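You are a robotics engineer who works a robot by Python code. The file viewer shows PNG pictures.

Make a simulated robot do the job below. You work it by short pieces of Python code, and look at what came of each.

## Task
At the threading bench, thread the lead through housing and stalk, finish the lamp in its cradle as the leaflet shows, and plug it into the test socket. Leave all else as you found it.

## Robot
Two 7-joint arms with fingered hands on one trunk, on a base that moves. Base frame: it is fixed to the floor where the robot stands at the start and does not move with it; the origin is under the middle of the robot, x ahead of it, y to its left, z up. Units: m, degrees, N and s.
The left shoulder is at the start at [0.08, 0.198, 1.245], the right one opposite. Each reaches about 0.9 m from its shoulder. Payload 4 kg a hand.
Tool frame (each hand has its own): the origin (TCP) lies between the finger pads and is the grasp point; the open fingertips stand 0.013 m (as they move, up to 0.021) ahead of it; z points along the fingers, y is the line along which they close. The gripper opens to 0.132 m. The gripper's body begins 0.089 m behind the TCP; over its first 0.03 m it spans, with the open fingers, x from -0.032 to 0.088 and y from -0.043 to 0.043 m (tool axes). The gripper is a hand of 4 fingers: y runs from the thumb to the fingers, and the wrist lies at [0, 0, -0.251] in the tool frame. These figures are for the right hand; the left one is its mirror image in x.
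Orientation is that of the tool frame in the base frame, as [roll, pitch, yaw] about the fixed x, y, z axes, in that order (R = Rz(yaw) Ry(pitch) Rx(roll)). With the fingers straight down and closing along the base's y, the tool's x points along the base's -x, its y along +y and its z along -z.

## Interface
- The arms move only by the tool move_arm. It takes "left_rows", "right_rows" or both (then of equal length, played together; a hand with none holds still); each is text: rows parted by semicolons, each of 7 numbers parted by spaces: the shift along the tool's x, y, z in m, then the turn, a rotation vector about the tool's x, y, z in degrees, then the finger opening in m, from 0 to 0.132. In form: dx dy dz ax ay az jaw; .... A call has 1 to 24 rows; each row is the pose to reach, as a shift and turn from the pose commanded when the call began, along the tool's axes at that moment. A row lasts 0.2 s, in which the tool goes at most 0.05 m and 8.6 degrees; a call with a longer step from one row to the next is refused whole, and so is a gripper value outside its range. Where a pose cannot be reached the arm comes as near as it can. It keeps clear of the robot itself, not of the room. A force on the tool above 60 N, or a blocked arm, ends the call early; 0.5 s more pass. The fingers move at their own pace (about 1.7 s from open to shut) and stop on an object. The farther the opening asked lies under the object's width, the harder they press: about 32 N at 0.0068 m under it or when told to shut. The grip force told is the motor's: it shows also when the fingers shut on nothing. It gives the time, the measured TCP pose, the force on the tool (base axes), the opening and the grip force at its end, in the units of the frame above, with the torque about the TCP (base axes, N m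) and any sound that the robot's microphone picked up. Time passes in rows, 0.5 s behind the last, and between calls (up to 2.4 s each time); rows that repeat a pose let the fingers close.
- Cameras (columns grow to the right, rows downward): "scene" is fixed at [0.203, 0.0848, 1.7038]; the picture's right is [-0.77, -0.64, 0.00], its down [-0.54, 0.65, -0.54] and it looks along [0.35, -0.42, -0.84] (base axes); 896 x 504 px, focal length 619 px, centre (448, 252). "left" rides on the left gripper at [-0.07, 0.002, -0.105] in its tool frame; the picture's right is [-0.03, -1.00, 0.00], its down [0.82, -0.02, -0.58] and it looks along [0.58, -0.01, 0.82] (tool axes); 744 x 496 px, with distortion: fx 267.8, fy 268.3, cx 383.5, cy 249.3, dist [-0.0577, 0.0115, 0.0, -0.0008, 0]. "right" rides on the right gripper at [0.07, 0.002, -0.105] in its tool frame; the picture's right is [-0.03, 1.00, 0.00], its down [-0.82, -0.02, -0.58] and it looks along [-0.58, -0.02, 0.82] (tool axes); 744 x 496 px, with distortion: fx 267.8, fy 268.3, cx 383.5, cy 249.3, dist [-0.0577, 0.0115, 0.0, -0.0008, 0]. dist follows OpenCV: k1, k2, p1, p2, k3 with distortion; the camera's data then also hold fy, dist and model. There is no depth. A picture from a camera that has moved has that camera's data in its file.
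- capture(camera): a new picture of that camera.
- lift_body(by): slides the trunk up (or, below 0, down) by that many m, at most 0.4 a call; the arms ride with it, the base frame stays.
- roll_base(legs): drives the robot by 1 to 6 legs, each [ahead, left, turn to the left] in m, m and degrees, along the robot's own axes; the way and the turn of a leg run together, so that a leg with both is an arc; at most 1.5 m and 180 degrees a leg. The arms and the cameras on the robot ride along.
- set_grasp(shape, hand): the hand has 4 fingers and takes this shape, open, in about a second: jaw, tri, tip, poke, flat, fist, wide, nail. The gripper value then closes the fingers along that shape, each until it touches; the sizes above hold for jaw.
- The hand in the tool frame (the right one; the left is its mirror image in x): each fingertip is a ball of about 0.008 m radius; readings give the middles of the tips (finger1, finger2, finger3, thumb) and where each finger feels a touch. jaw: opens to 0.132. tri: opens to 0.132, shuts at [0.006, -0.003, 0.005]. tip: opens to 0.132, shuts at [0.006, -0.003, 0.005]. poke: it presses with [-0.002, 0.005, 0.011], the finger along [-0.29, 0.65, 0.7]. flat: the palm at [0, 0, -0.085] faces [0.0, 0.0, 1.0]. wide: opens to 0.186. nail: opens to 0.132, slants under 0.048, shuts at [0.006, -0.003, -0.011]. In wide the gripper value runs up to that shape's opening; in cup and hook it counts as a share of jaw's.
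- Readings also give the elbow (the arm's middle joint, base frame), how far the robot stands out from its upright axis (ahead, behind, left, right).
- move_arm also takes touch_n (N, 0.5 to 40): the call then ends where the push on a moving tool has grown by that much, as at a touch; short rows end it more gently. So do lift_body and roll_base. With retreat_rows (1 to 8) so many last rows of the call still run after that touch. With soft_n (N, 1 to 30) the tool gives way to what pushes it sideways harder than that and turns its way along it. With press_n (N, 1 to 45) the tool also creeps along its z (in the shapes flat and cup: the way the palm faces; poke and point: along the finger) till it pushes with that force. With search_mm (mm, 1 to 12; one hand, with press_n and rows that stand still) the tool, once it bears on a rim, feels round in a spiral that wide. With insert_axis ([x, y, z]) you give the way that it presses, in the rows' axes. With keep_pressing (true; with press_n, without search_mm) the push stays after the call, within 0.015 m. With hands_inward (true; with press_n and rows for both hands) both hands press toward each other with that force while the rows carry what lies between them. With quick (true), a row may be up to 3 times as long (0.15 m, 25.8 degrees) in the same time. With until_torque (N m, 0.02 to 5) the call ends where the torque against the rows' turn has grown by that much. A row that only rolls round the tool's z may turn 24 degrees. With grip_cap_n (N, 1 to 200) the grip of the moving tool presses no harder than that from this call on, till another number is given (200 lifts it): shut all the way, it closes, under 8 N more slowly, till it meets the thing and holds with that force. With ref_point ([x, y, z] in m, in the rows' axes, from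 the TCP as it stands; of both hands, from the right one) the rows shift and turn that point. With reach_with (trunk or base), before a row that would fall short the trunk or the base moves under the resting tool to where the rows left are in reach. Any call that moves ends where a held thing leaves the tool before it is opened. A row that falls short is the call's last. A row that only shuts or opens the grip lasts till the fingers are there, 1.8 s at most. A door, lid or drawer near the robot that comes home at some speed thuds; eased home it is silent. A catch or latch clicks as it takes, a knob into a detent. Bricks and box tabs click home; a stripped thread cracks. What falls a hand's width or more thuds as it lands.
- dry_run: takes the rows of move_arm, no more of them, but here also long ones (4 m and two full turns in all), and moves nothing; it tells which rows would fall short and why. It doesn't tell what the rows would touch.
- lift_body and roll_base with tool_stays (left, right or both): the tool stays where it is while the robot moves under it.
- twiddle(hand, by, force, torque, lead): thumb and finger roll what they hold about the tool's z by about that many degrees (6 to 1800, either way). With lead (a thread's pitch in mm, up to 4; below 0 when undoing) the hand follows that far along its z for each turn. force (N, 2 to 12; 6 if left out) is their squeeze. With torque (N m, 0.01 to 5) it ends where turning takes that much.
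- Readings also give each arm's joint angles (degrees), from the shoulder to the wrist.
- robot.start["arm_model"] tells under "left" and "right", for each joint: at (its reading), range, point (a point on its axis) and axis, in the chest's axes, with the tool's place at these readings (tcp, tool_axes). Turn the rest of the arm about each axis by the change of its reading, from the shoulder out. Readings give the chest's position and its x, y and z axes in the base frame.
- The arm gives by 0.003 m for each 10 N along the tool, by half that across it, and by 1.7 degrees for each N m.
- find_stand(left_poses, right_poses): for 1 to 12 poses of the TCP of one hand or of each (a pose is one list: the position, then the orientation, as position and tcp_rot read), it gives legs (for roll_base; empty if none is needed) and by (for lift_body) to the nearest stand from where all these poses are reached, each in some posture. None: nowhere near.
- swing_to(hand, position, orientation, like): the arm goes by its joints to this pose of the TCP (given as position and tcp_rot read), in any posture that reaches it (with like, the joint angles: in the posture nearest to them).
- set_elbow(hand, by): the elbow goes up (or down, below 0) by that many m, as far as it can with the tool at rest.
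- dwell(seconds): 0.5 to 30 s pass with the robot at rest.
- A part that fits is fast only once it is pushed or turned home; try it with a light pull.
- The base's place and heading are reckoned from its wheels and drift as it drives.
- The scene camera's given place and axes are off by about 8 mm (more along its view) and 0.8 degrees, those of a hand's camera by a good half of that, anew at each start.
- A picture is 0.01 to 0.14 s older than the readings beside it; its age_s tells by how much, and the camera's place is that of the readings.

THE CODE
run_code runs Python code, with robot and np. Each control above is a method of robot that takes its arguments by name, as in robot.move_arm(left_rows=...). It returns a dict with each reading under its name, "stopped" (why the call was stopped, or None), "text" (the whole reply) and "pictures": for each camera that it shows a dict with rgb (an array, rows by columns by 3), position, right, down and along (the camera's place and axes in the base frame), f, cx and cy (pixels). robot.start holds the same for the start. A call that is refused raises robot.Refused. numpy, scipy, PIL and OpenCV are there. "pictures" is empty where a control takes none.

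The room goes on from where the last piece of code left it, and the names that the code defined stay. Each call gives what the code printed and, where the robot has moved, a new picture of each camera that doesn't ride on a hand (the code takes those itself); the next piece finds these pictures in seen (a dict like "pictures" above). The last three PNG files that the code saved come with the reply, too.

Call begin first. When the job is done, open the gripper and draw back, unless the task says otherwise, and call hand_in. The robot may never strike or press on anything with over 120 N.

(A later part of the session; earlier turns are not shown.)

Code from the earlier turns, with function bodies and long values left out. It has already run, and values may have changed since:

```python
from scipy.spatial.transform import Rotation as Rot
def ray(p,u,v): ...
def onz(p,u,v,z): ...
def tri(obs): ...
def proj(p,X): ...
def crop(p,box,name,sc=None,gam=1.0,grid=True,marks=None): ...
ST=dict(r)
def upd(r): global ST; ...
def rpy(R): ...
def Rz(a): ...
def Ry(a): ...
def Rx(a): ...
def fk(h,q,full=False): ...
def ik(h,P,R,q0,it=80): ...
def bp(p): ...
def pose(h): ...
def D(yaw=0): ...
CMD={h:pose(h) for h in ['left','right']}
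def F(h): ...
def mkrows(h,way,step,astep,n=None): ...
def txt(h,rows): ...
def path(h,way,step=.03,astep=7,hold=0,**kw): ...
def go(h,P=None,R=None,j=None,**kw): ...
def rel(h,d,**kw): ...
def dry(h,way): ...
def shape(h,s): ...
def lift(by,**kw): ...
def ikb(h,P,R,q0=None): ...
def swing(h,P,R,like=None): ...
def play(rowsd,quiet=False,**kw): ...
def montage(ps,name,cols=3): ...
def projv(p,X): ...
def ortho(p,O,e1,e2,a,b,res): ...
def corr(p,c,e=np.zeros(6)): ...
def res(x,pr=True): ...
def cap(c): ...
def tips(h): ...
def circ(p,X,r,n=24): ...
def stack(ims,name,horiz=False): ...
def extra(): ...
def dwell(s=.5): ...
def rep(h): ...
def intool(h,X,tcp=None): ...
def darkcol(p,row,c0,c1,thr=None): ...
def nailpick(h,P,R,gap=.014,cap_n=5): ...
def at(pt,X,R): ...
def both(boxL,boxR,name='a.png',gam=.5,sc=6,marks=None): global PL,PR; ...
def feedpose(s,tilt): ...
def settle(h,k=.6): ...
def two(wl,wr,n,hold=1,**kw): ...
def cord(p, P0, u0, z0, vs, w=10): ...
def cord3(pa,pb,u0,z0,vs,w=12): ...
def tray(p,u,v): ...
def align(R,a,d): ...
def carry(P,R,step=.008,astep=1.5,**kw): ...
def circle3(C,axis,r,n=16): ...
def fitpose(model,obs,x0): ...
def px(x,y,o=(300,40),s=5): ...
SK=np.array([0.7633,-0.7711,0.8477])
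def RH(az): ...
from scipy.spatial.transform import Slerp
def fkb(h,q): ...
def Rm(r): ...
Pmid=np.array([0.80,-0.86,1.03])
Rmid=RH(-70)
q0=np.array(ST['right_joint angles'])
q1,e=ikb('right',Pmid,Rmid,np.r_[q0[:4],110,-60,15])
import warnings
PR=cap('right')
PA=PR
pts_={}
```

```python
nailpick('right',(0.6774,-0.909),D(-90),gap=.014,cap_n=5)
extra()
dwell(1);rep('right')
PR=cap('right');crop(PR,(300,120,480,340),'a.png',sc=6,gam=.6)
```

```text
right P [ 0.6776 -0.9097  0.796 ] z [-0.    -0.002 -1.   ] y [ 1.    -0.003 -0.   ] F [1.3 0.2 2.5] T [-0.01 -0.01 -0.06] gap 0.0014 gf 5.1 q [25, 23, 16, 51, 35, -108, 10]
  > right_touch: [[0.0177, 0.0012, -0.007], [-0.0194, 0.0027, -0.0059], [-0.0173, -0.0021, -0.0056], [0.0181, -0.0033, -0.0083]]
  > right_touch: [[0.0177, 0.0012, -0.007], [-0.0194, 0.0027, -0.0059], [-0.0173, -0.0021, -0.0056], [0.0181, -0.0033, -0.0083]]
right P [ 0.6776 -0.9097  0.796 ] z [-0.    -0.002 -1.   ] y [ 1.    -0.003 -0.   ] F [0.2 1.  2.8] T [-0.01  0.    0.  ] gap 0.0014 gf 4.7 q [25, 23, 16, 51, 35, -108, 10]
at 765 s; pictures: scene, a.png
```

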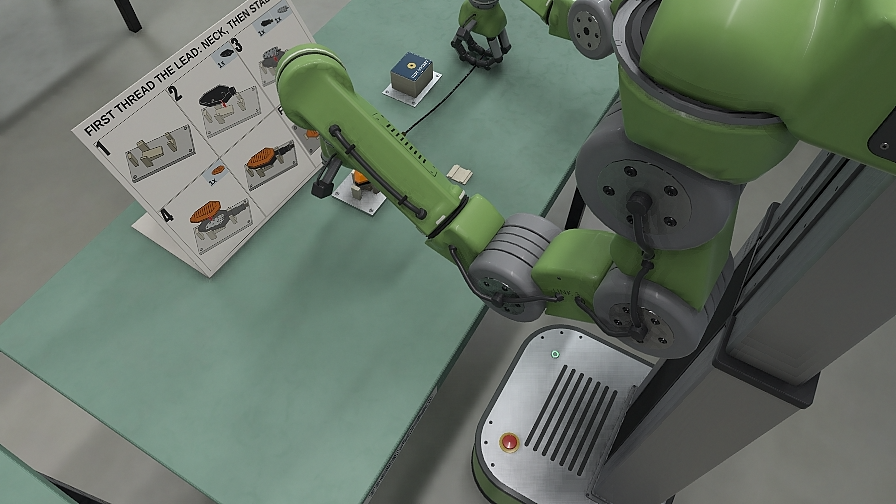

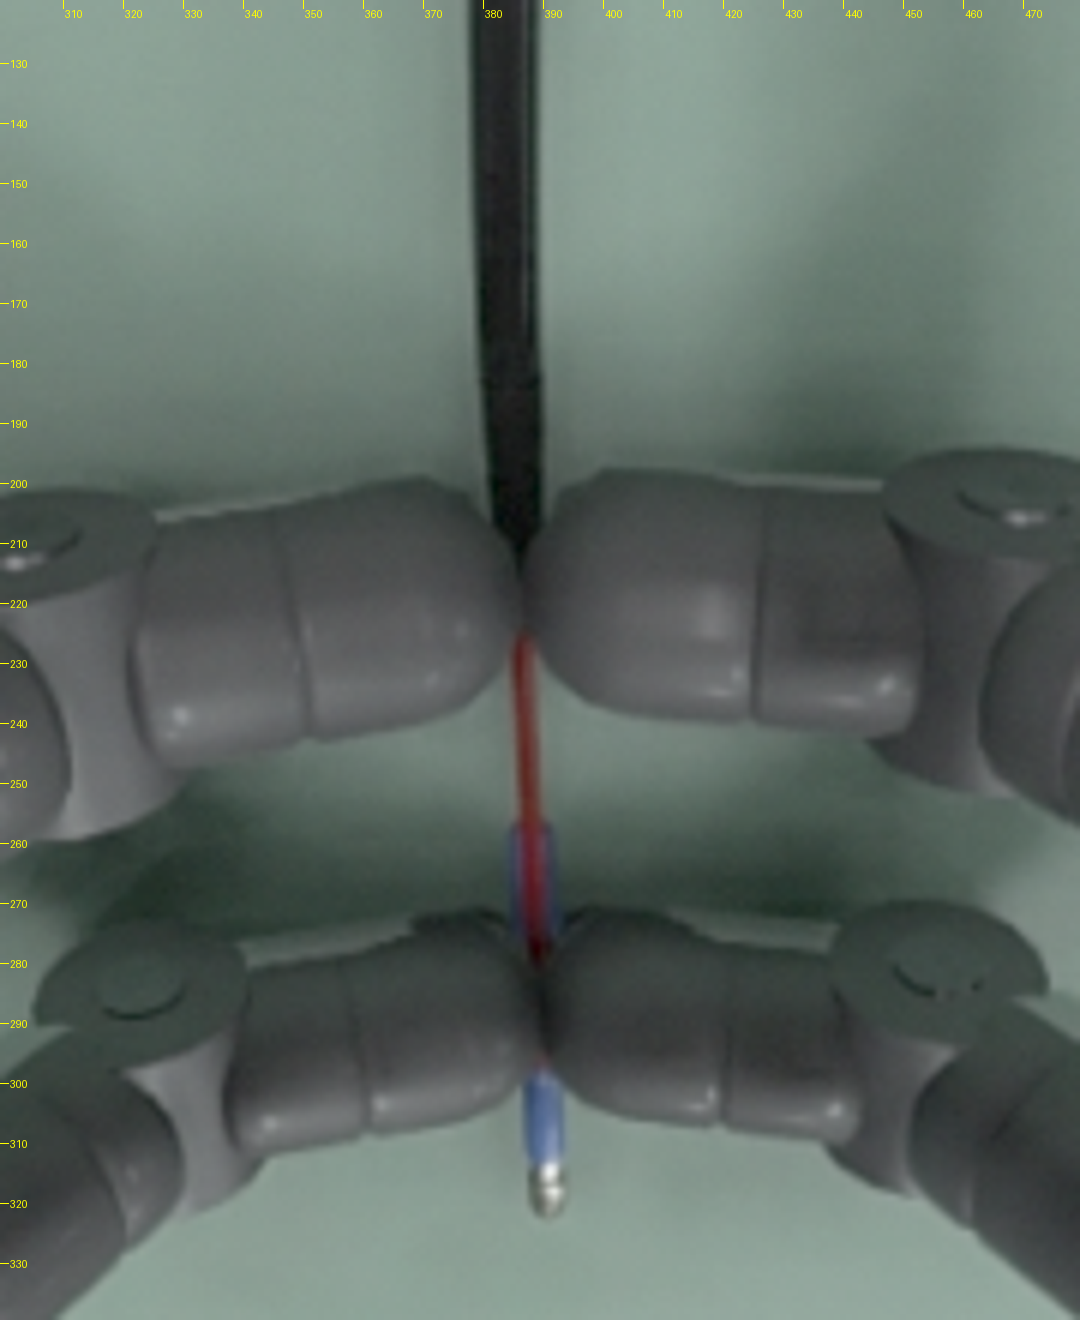

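```python
rel('right',(0,0.002,0.03),step=.006,hold=2);settle('right',1)
go('right',j=0.0,hold=3,grip_cap_n=20);extra()
PR=cap('right');crop(PR,(300,120,480,340),'a.png',sc=6,gam=.6)
```

```text
right P [ 0.6777 -0.9076  0.8249] z [ 0. -0. -1.] y [ 1.    -0.002  0.   ] F [ 0.5 -0.2 -0.4] T [ 0.03 -0.02  0.03] gap 0.0011 gf 4.9 q [24, 20, 21, 54, 38, -116, 14]
  > right_touch: [[0.0172, 0.0011, -0.0049], [-0.0182, 0.0029, -0.0047], [-0.0182, -0.0007, -0.0067], [0.0197, -0.0032, -0.0049]]
right P [ 0.6777 -0.9076  0.8247] z [ 0. -0. -1.] y [ 1.    -0.002  0.   ] F [0.  0.2 0. ] T [ 0.01  0.02 -0.02] gap 0.0 gf 20.4 q [24, 20, 21, 54, 38, -116, 14]
  > right_touch: [[0.0188, 0.001, -0.0049], [-0.0148, 0.002, -0.0048], [-0.0151, -0.0013, -0.0047], [0.0173, -0.003, -0.0042]]
  > right_touch: [[0.0188, 0.001, -0.0049], [-0.0148, 0.002, -0.0048], [-0.0151, -0.0013, -0.0047], [0.0173, -0.003, -0.0042]]
at 768 s; pictures: scene, a.png
```

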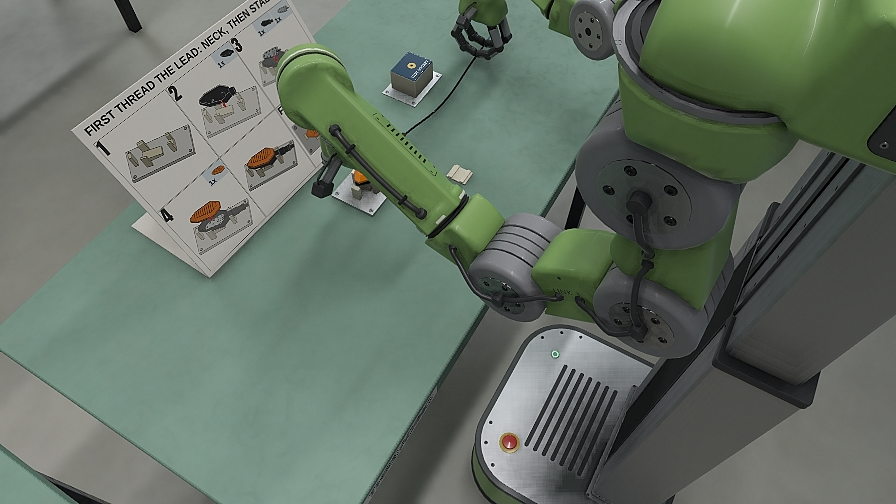

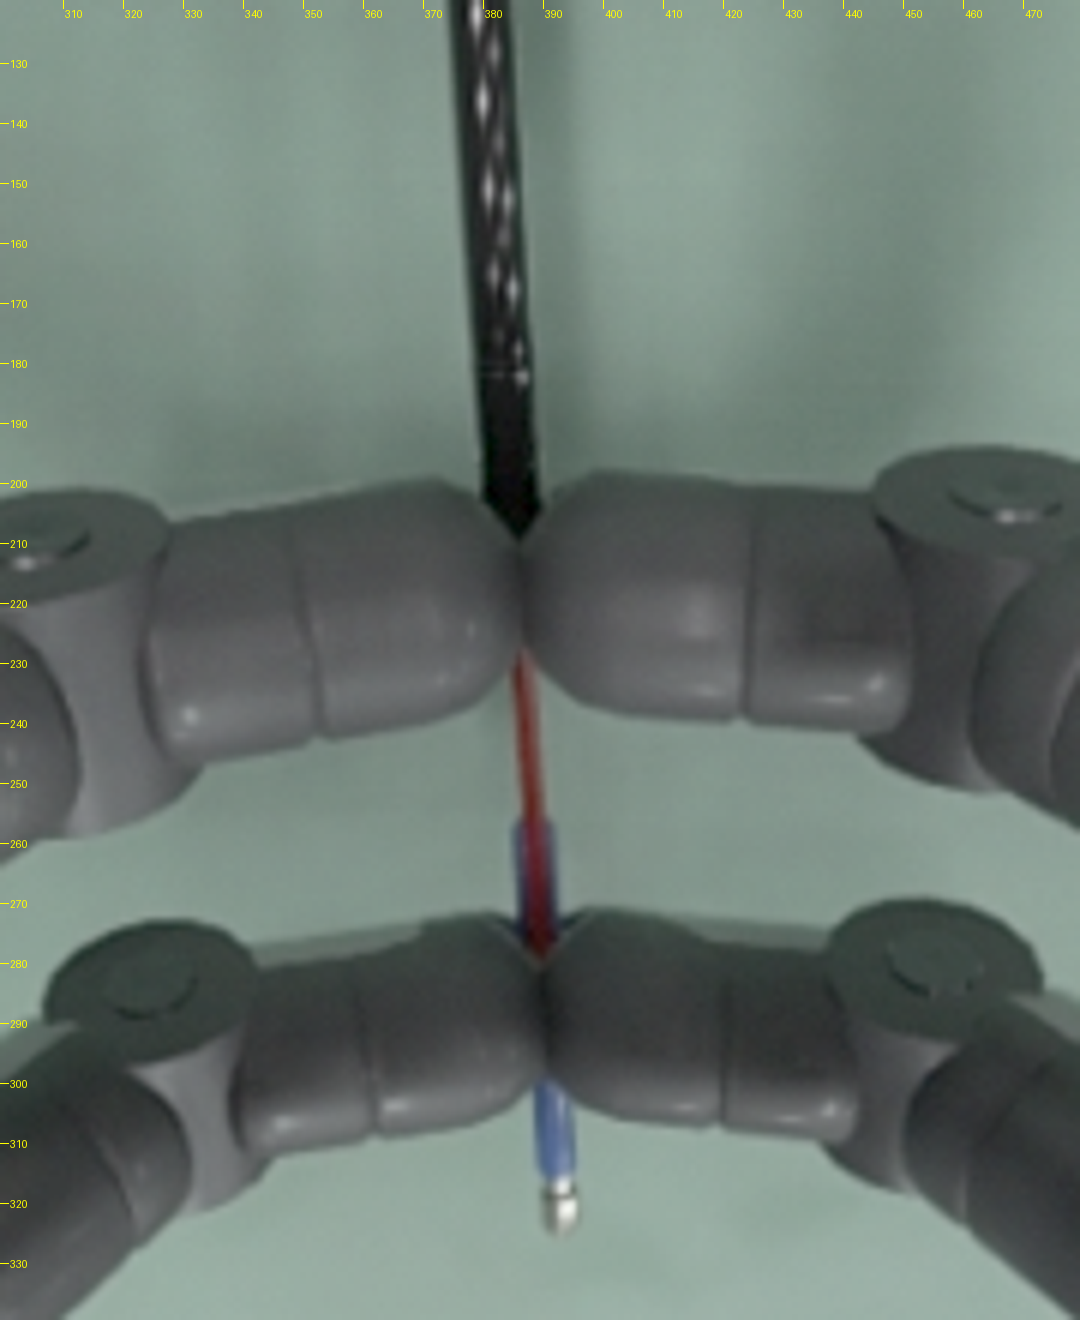

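```python
sl=Slerp([0,1],Rot.from_matrix([D(-90),RH(-60)]))
path('right',[((0.680,-0.895,0.86),sl(.2).as_matrix(),0),((0.695,-0.865,0.895),sl(.5).as_matrix(),0)],step=.008,astep=4,hold=1,touch_n=5)
PL=cap('left');PR=cap('right')
crop(PL,(300,100,620,340),'a.png',sc=4,gam=.7)
crop(PR,(0,0,744,496),'r.png',sc=1,gam=.7)
```

```text
right P [ 0.6959 -0.8647  0.8955] z [ 0.486  0.538 -0.689] y [ 0.847 -0.484  0.22 ] F [0.2 0.5 0.4] T [-0.07  0.02  0.03] gap 0.0 gf 20.0 q [40, 8, 31, 57, 84, -113, 25]
  > right_touch: [[0.0178, 0.001, -0.0049], [-0.0153, 0.0021, -0.0049], [-0.0142, -0.001, -0.0057], [0.0189, -0.0035, -0.0038]]
at 772 s; pictures: scene, a.png, r.png
```

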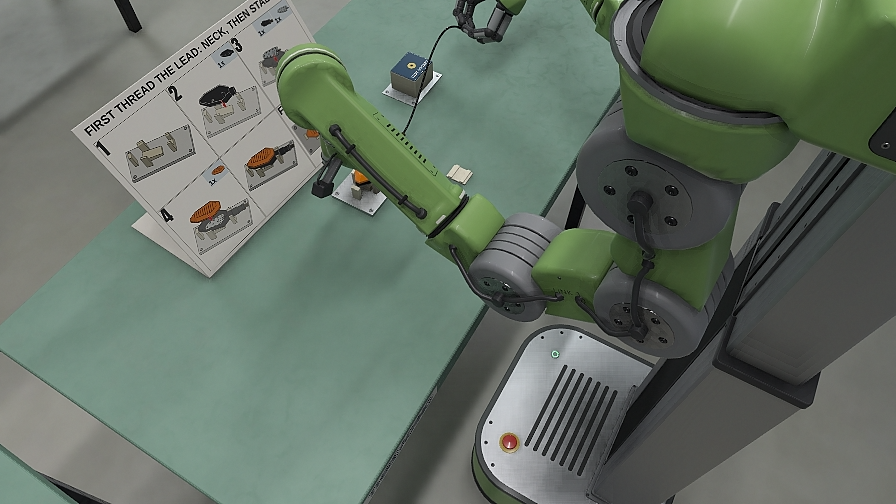

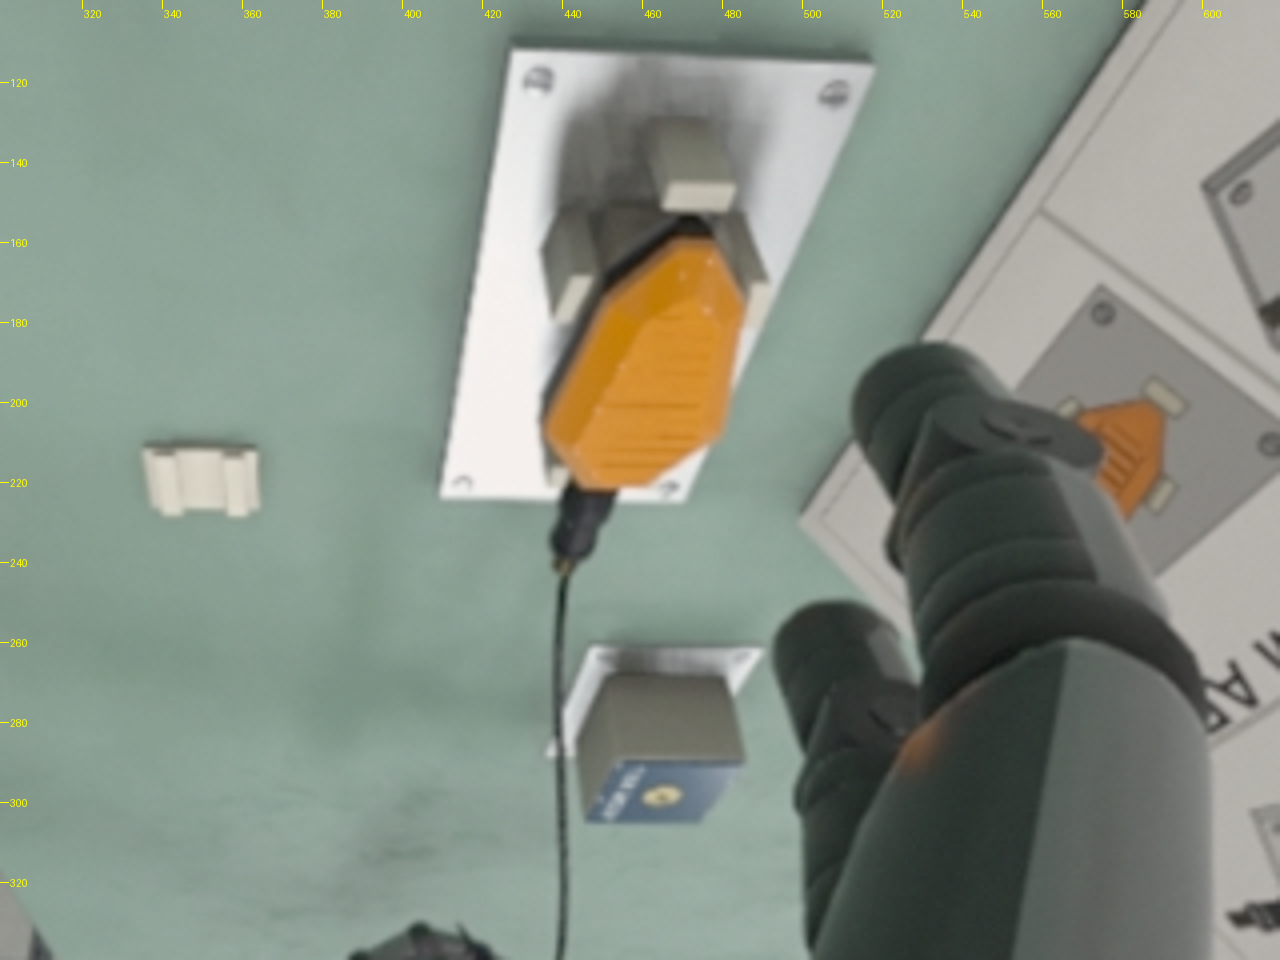

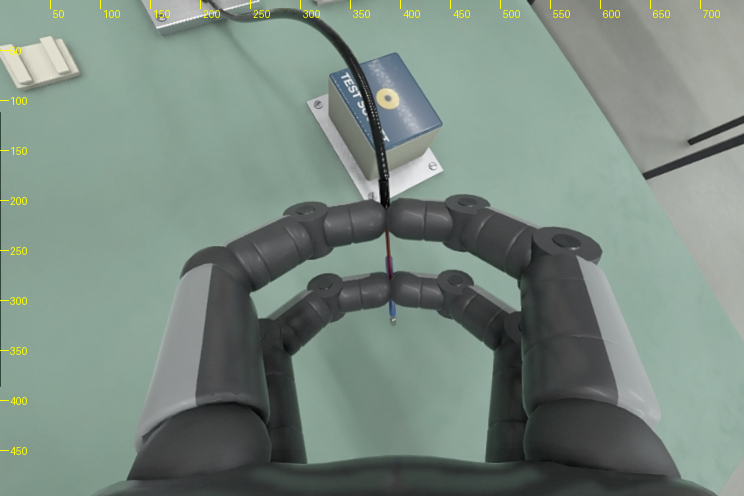

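```python
R60=RH(-60)
ptip=np.array([-0.047,0.001,-0.005])
path('right',[((0.72,-0.82,0.915),sl(.75).as_matrix(),0),(at(ptip,SK+[0,0,.022],R60),R60,0)],step=.008,astep=4,hold=2,touch_n=5)
PL=cap('left');PR=cap('right')
crop(PL,(300,100,620,420),'a.png',sc=3,gam=.7)
crop(PR,(0,0,744,496),'r.png',sc=2,gam=.7)
```

```text
right P [ 0.7667 -0.7665  0.9178] z [ 0.867  0.498 -0.001] y [ 0.498 -0.867 -0.002] F [-0.5 -0.3 -0.4] T [-0.    0.04  0.04] gap 0.0 gf 20.1 q [30, 2, 17, 54, 119, -72, 2]
  > right_touch: [[0.0176, 0.0011, -0.0051], [-0.0154, 0.0025, -0.0048], [-0.0149, -0.001, -0.0052], [0.0184, -0.003, -0.004]]
at 778 s; pictures: scene, a.png, r.png
```

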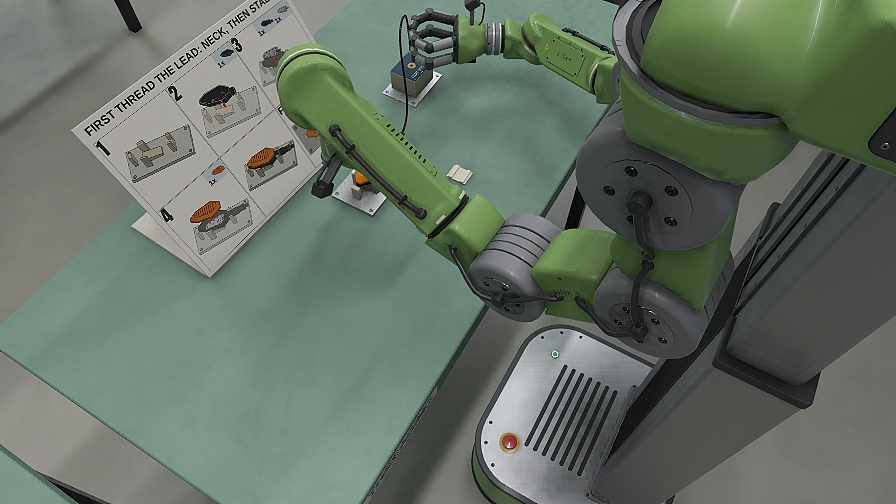

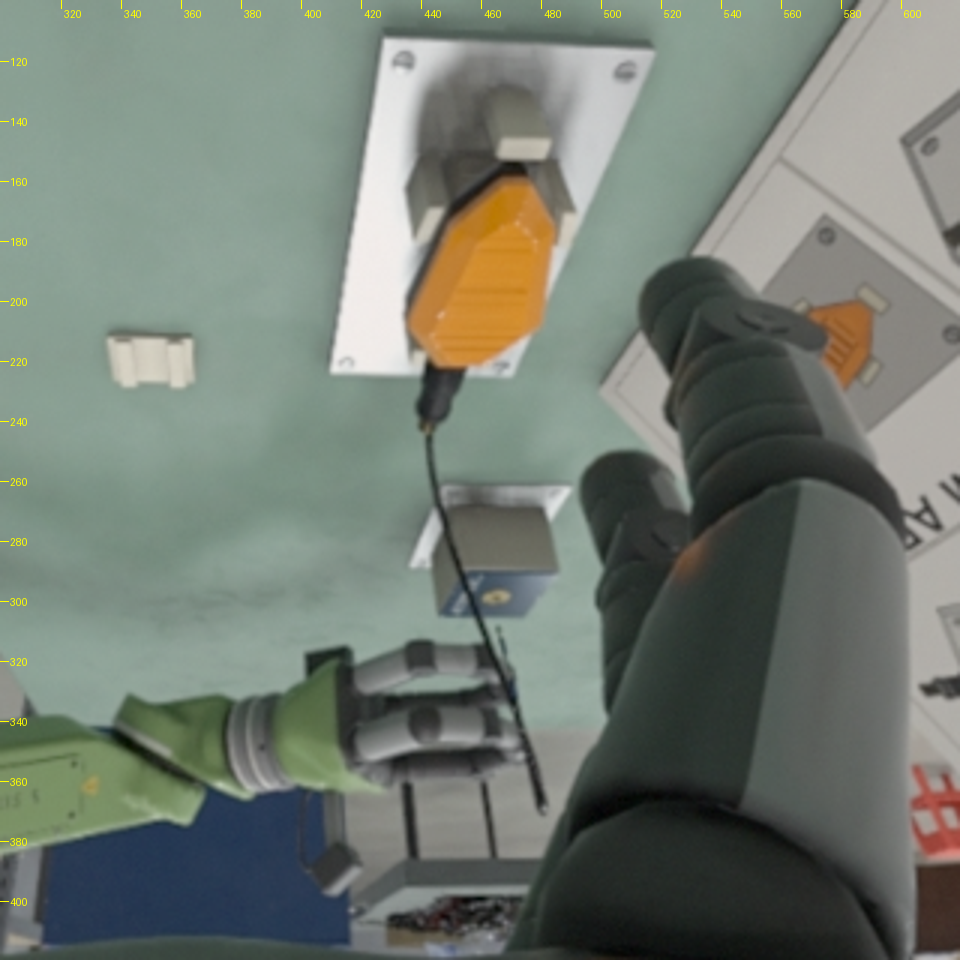

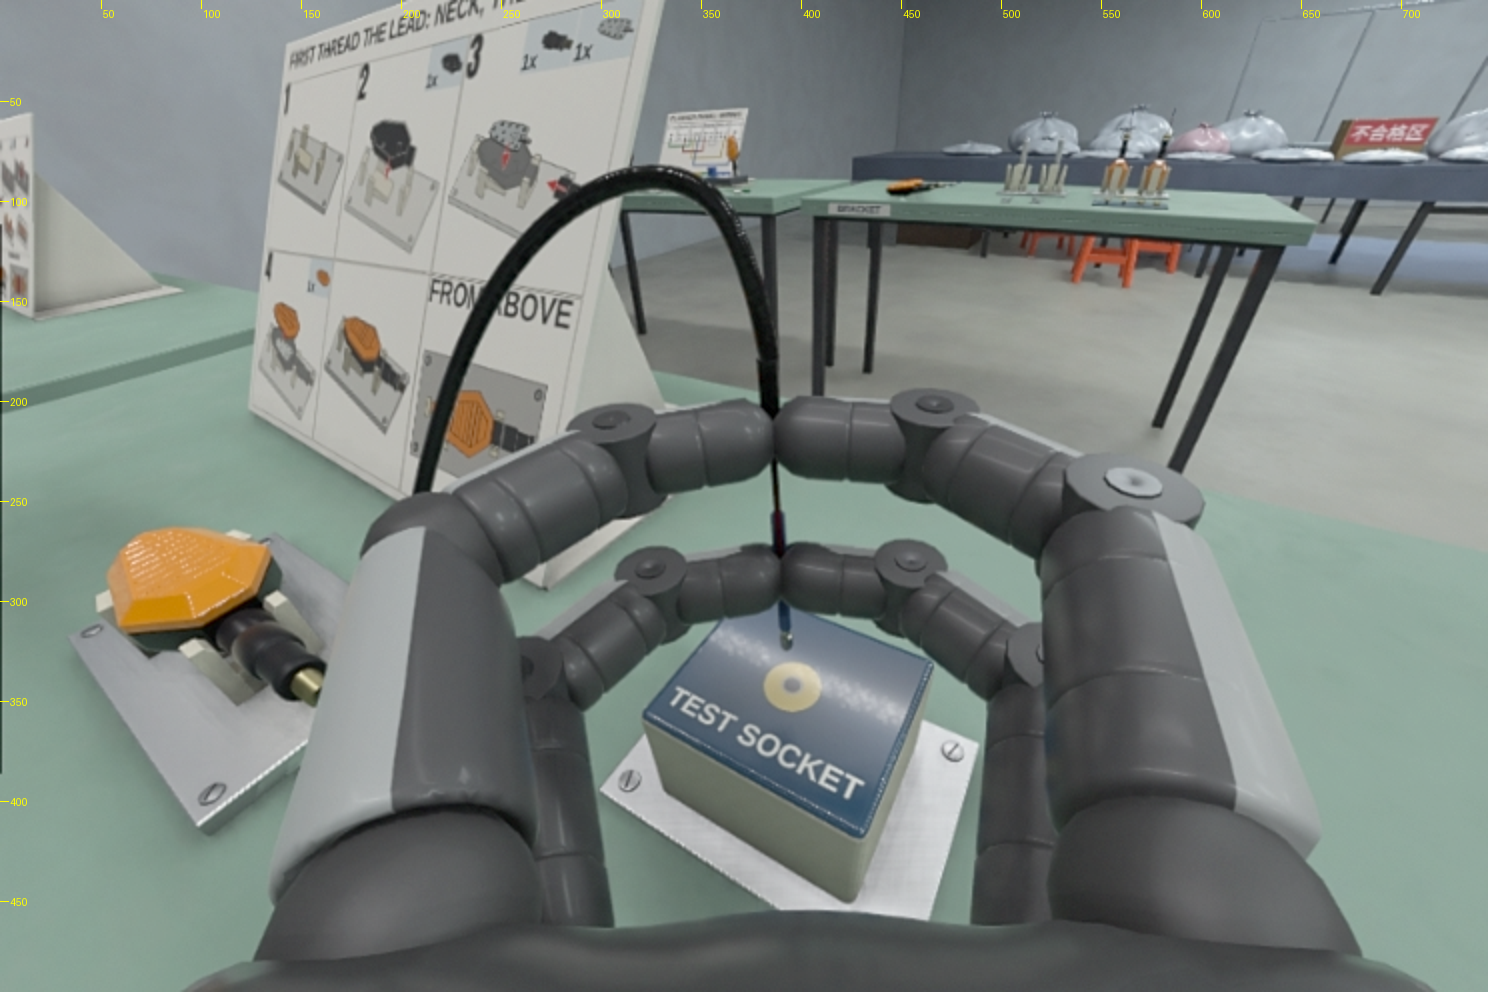

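```python
go('left',(0.62,-0.61,0.93),Rz(30)@Rx(-15)@D(90),j=.11,step=.015,astep=5,hold=1,touch_n=4)
rel('right',(0,0,-0.014),step=.003,hold=2,touch_n=3)
PL=cap('left');PR=cap('right')
u,v=proj(PL,SK);u2,v2=proj(PR,SK);print(u,v,u2,v2)
bL=(int(u)-35,int(v)-25,int(u)+35,int(v)+55);bR=(int(u2)-35,int(v2)-55,int(u2)+35,int(v2)+25)
stack([crop(PL,bL,None,sc=10,gam=.7),crop(PR,bR,None,sc=10,gam=.7)],'a.png',True);print(bL,bR)
crop(PL,(0,0,744,496),'l.png',sc=1,gam=.7)
```

```text
left P [ 0.6202 -0.6088  0.9303] z [ 0.128 -0.227 -0.965] y [-0.867 -0.498  0.002] F [-0.2 -0.1 -0.1] T [ 0.01  0.02 -0.02] gap 0.1089 gf 0.0 q [-34, 8, 28, 79, 142, 127, 21]
  > right_touch: [[0.0187, 0.0007, -0.0058], [-0.0145, 0.0022, -0.0051], [-0.0149, -0.0008, -0.005], [0.0177, -0.0031, -0.0036]]
right P [ 0.7678 -0.7677  0.9036] z [ 0.866  0.5   -0.   ] y [ 0.5   -0.866 -0.003] F [-0.1 -0.6  0. ] T [-0.03 -0.    0.  ] gap 0.0 gf 20.3 q [30, 5, 15, 50, 121, -73, -2]
  > right_touch: [[0.0177, 0.0012, -0.005], [-0.015, 0.0028, -0.0051], [-0.0152, -0.0013, -0.0048], [0.018, -0.0025, -0.0037]]
409.5280124903451 302.3650485848002 394.2358125903901 329.6417781058647
(374, 277, 444, 357) (359, 274, 429, 354)
at 788 s; pictures: scene, a.png, l.png
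```

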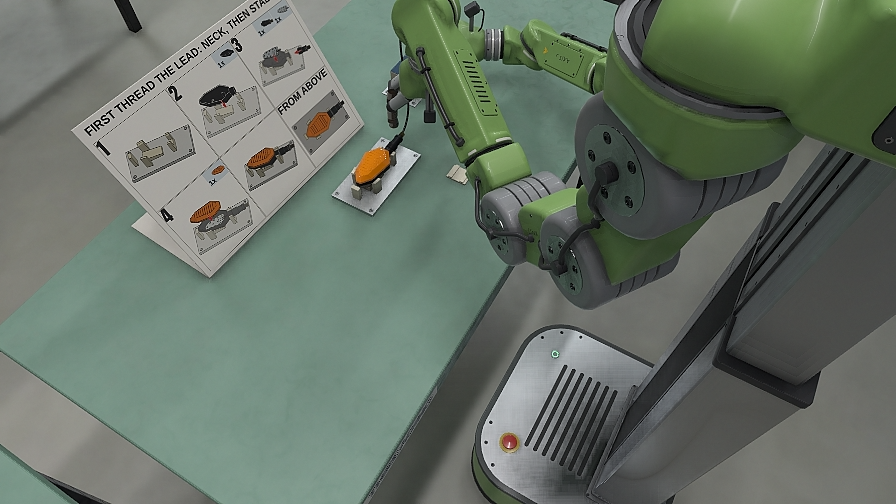

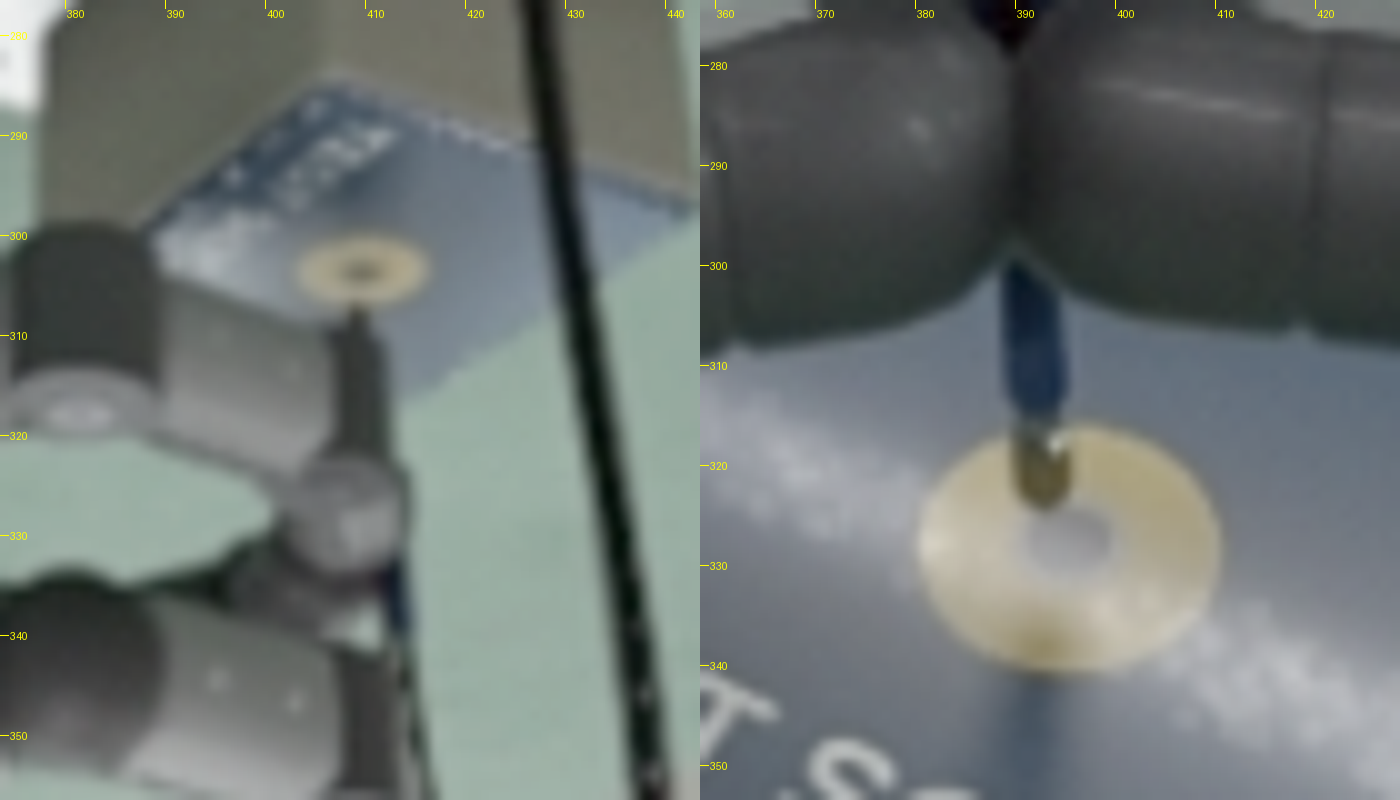

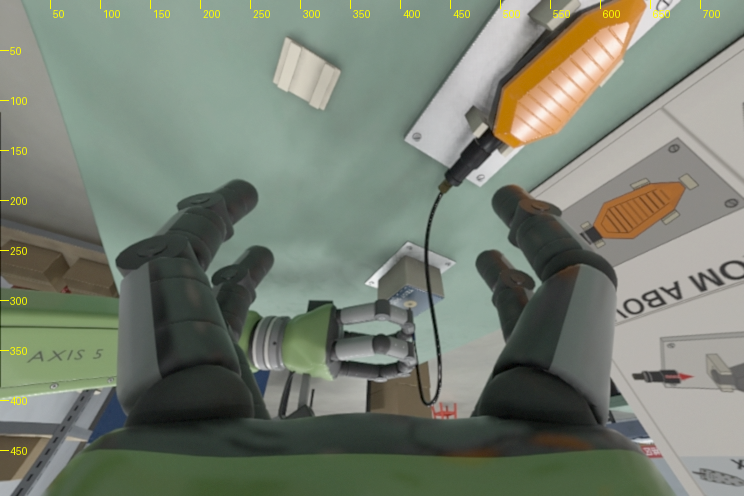

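```python
H_,e1=tri([(PL,409.8,303.6),(PR,395.2,327.8)])
T_,e2=tri([(PL,409.2,308.3),(PR,392.9,321.7)])
U_,e3=tri([(PL,413.3,337),(PR,388.8,265)])
print(H_,e1,T_,e2,U_,e3)
print('off tool',R60.T@(T_-H_),'dir',R60.T@(U_-T_)/np.linalg.norm(U_-T_))
print(intool('right',T_,PR['tcp']),intool('right',U_,PR['tcp']))
print([proj(PL,H_+[0,0,h]).round(1) for h in (0,.01,.04,.06)],[proj(PR,H_+[0,0,h]).round(1) for h in (0,.01,.04,.06)])
```

```text
[ 0.7638 -0.7715  0.8491] [0.0001, 0.0001] [ 0.762  -0.7711  0.8564] [0.0002, 0.0002] [ 0.7634 -0.7688  0.8942] [0.0005, 0.0005]
off tool [ 0.0072 -0.0012 -0.0014] dir [ 0.9973 -0.0352  0.0638]
[-0.0472  0.0002 -0.0067] [-0.0094 -0.0012 -0.0043]
[array([409.8, 303.6]), array([410.2, 310.6]), array([411.7, 333.4]), array([412.8, 350. ])] [array([395.2, 327.6]), array([395.1, 315.8]), array([394.7, 273.5]), array([394.2, 238.1])]
at 788 s; pictures: none, as the robot has not moved
```

```python
d=np.array([0.998,-0.035,0.045]);d/=np.linalg.norm(d)
P0,R0=CMD['right'];dw=R0@d
ax=np.cross(dw,[0,0,1]);Rn=Rot.from_rotvec(ax).as_matrix()@R0
ptip=np.array([-0.0472,0.0002,-0.0065])
X=P0+R0@ptip
Xn=X+(H_-T_)*[1,1,0]+[0,0,-0.003]
go('right',at(ptip,Xn,Rn),Rn,step=.002,astep=1.5,hold=3,touch_n=3)
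def look():
    global PL,PR
    PL=cap('left');PR=cap('right')
    stack([crop(PL,(384,285,434,345),None,sc=14,gam=.7),crop(PR,(369,290,419,350),None,sc=14,gam=.7)],'a.png',True)
look()
```

```text
right P [ 0.7684 -0.7704  0.8996] z [0.866 0.497 0.045] y [ 0.499 -0.866 -0.038] F [-0.  -0.2 -0.3] T [-0.02  0.02 -0.01] gap 0.0 gf 20.0 q [31, 9, 12, 46, 127, -76, -4]
  > right_touch: [[0.0179, 0.001, -0.0047], [-0.0153, 0.0021, -0.0052], [-0.0151, -0.0015, -0.0047], [0.0183, -0.0029, -0.0036]]
at 789 s; pictures: scene, a.png
```

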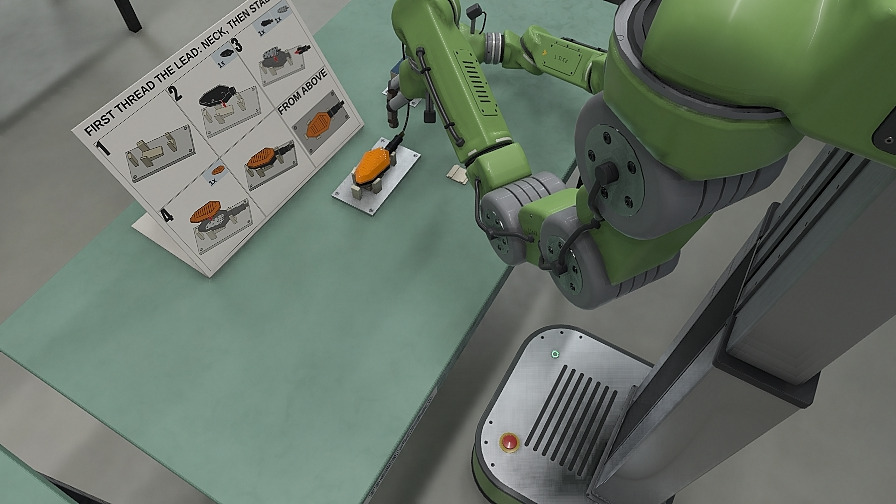

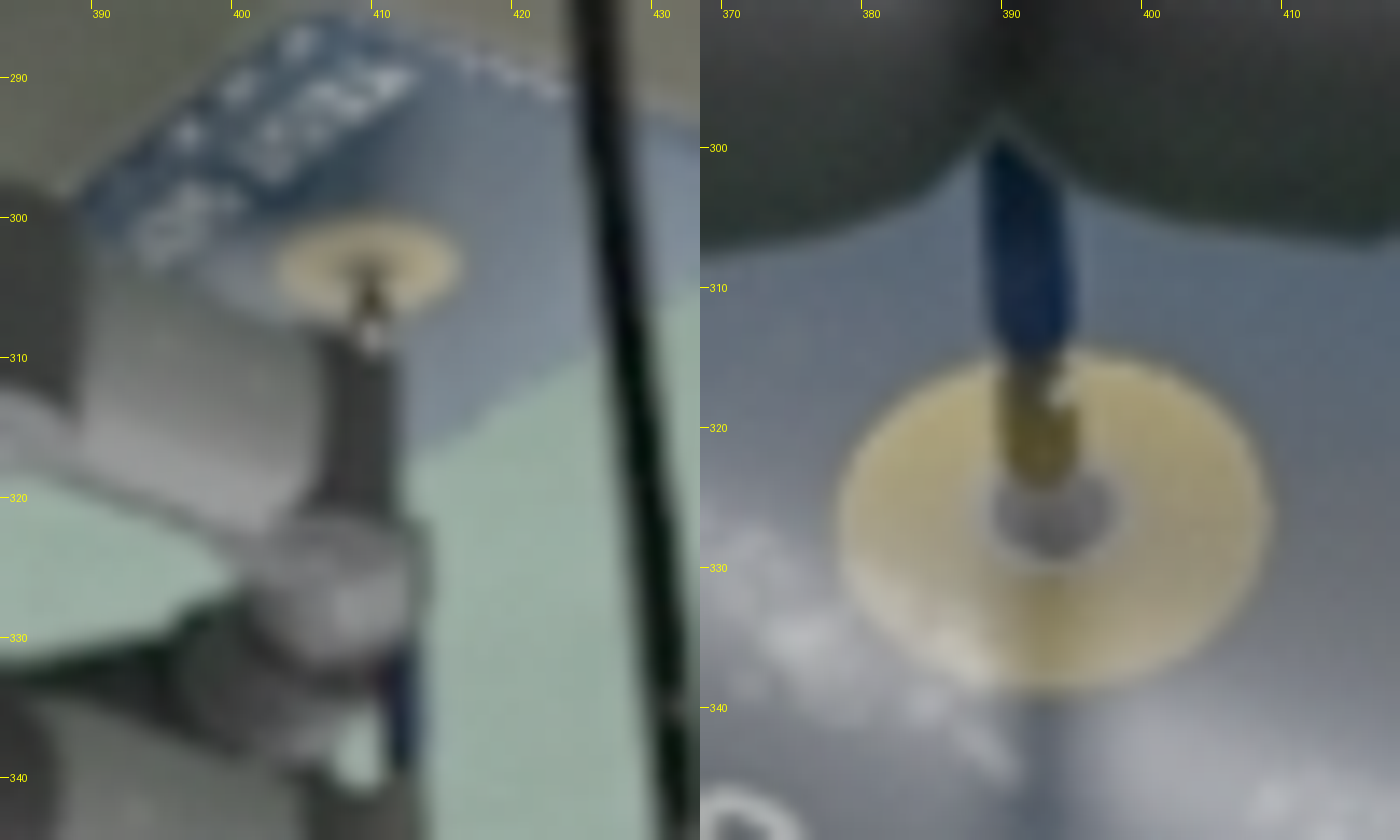

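```python
rel('right',Rn[:,1]*[1,1,0]*0.0003,hold=1,quiet=True)
Z0=CMD['right'][0].copy()
rel('right',(0,0,-0.012),step=.0007,hold=2,touch_n=3)
print(pose('right')[0]-Z0)
look()
```

```text
right P [ 0.7679 -0.7698  0.8883] z [0.865 0.5   0.046] y [ 0.502 -0.864 -0.04 ] F [-0.  -0.2  0.1] T [-0.01  0.01  0.03] gap 0.0 gf 20.0 q [31, 12, 9, 43, 128, -77, -7]
  > right_touch: [[0.0181, 0.0009, -0.0055], [-0.0149, 0.0023, -0.0052], [-0.0146, -0.0007, -0.0044], [0.0183, -0.0027, -0.0039]]
[-0.0002  0.001  -0.0116]
at 794 s; pictures: scene, a.png
```

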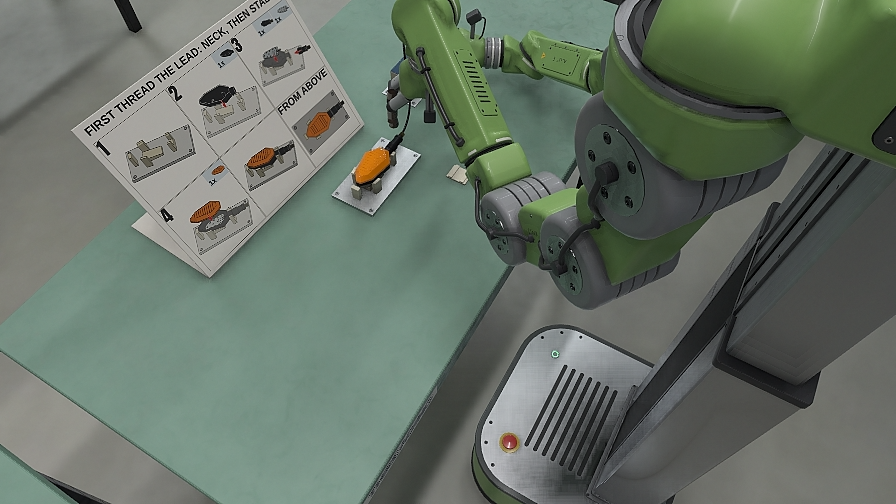

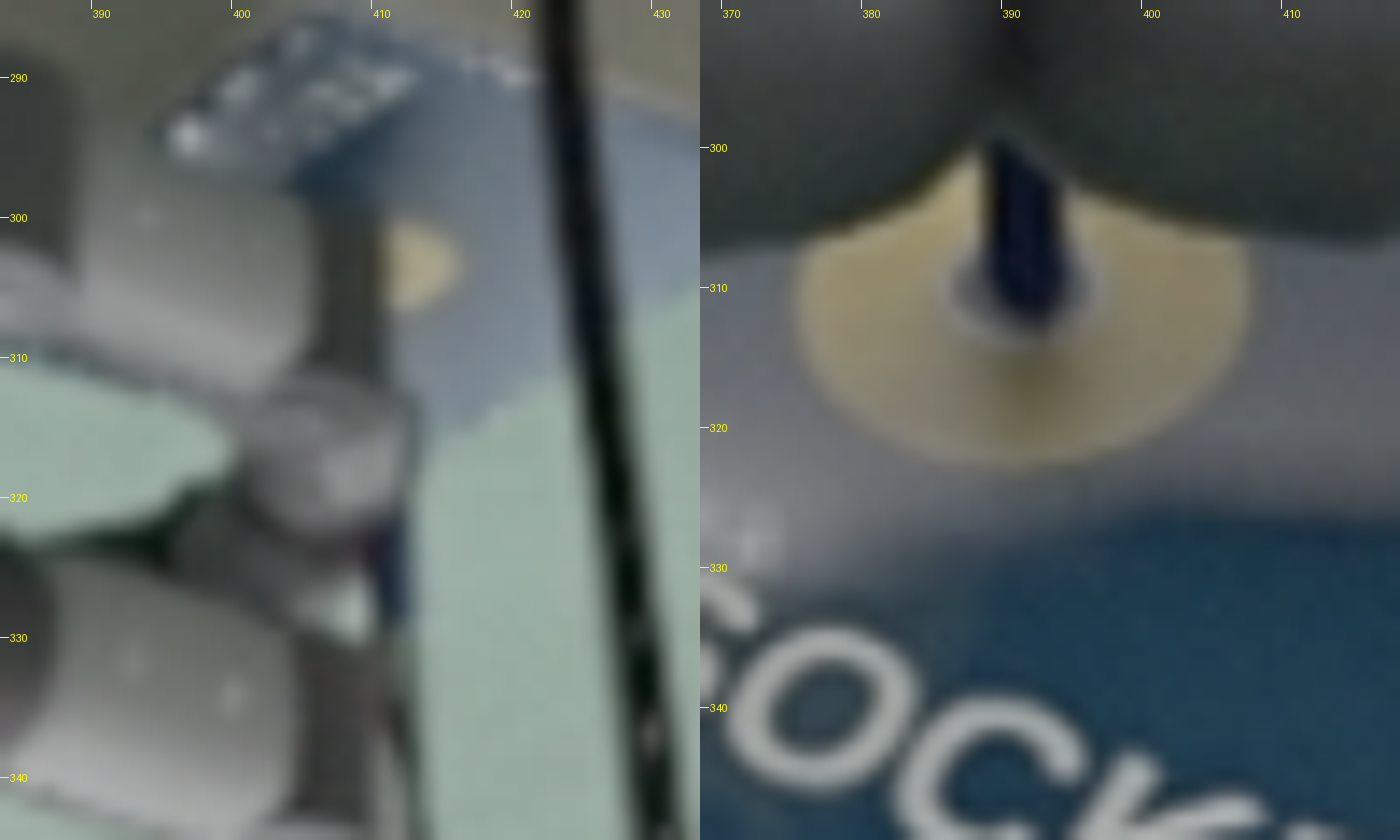

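```python
rel('right',(0,0,-0.010),step=.0006,hold=2,touch_n=3)
print(pose('right')[0]-Z0)
def look():
    global PL,PR
    PL=cap('left');PR=cap('right')
    stack([crop(PL,(374,270,444,345),None,sc=10,gam=.7),crop(PR,(355,245,425,330),None,sc=10,gam=.6)],'a.png',True)
look()
```

```text
STOPPED stopped in row 9 (right hand): the force on the tool changed by as much as was asked; the commanded pose now lies on the row's line, as far along as the tool got
right P [ 0.7676 -0.7713  0.8843] z [0.866 0.497 0.045] y [ 0.499 -0.866 -0.041] F [-0.8 -0.9 -1.1] T [-0.02 -0.01  0.  ] gap 0.0 gf 19.9 q [31, 12, 8, 42, 129, -77, -8]
  > right_touch: [[0.0173, 0.0009, -0.0044], [-0.0154, 0.0019, -0.0049], [-0.0155, -0.0012, -0.0052], [0.0182, -0.0033, -0.0044]]
  > stopped in row 9 (right hand): the force on the tool changed by as much as was asked; the commanded pose now lies on the row's line, as far along as the tool got
[-0.0005 -0.0005 -0.0156]
at 796 s; pictures: scene, a.png
```

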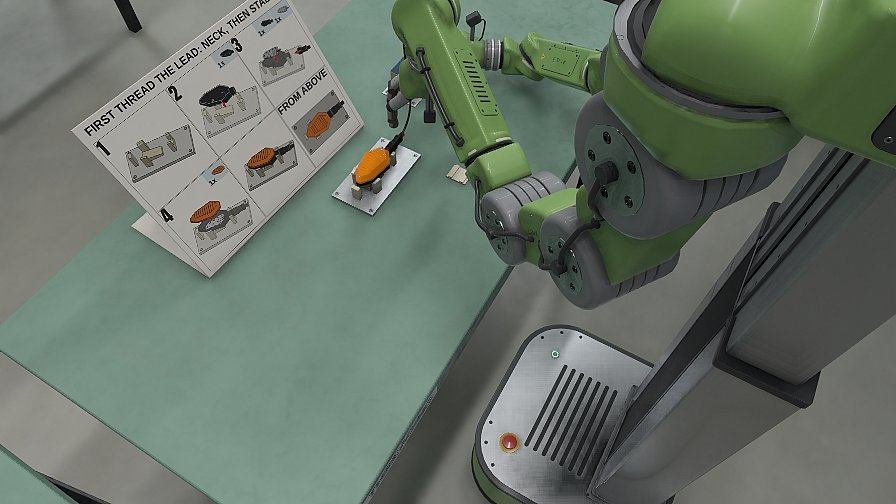

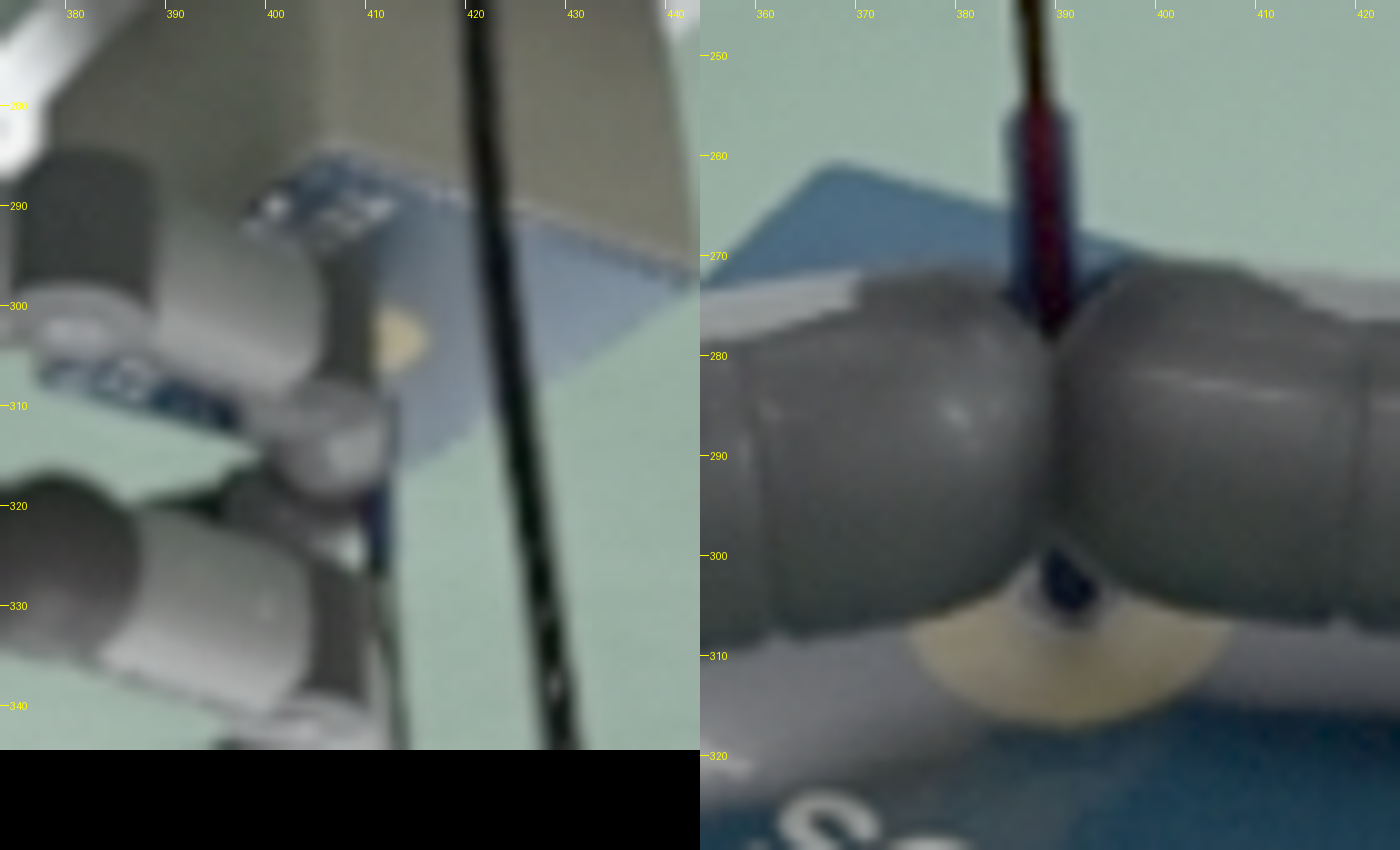

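```python
axd=[float(x) for x in CMD['right'][1].T@np.array([0,0,-1.])]
go('right',hold=10,press_n=6,insert_axis=axd)
print(pose('right')[0]-Z0,ST.get('right_mean force'))
look()
```

```text
right P [ 0.7677 -0.7719  0.8774] z [0.866 0.499 0.046] y [ 0.5   -0.865 -0.037] F [-1.7 -0.1  5.1] T [-0.08  0.1   0.  ] gap 0.0 gf 19.8 q [30, 15, 7, 39, 130, -78, -10]
  > right_touch: [[0.0182, 0.0011, -0.0038], [-0.0151, 0.0027, -0.0057], [-0.0155, -0.0007, -0.0045], [0.018, -0.0031, -0.004]]
[-0.0004 -0.0011 -0.0225] [-1.13, -0.52, 3.54]
at 799 s; pictures: scene, a.png
```

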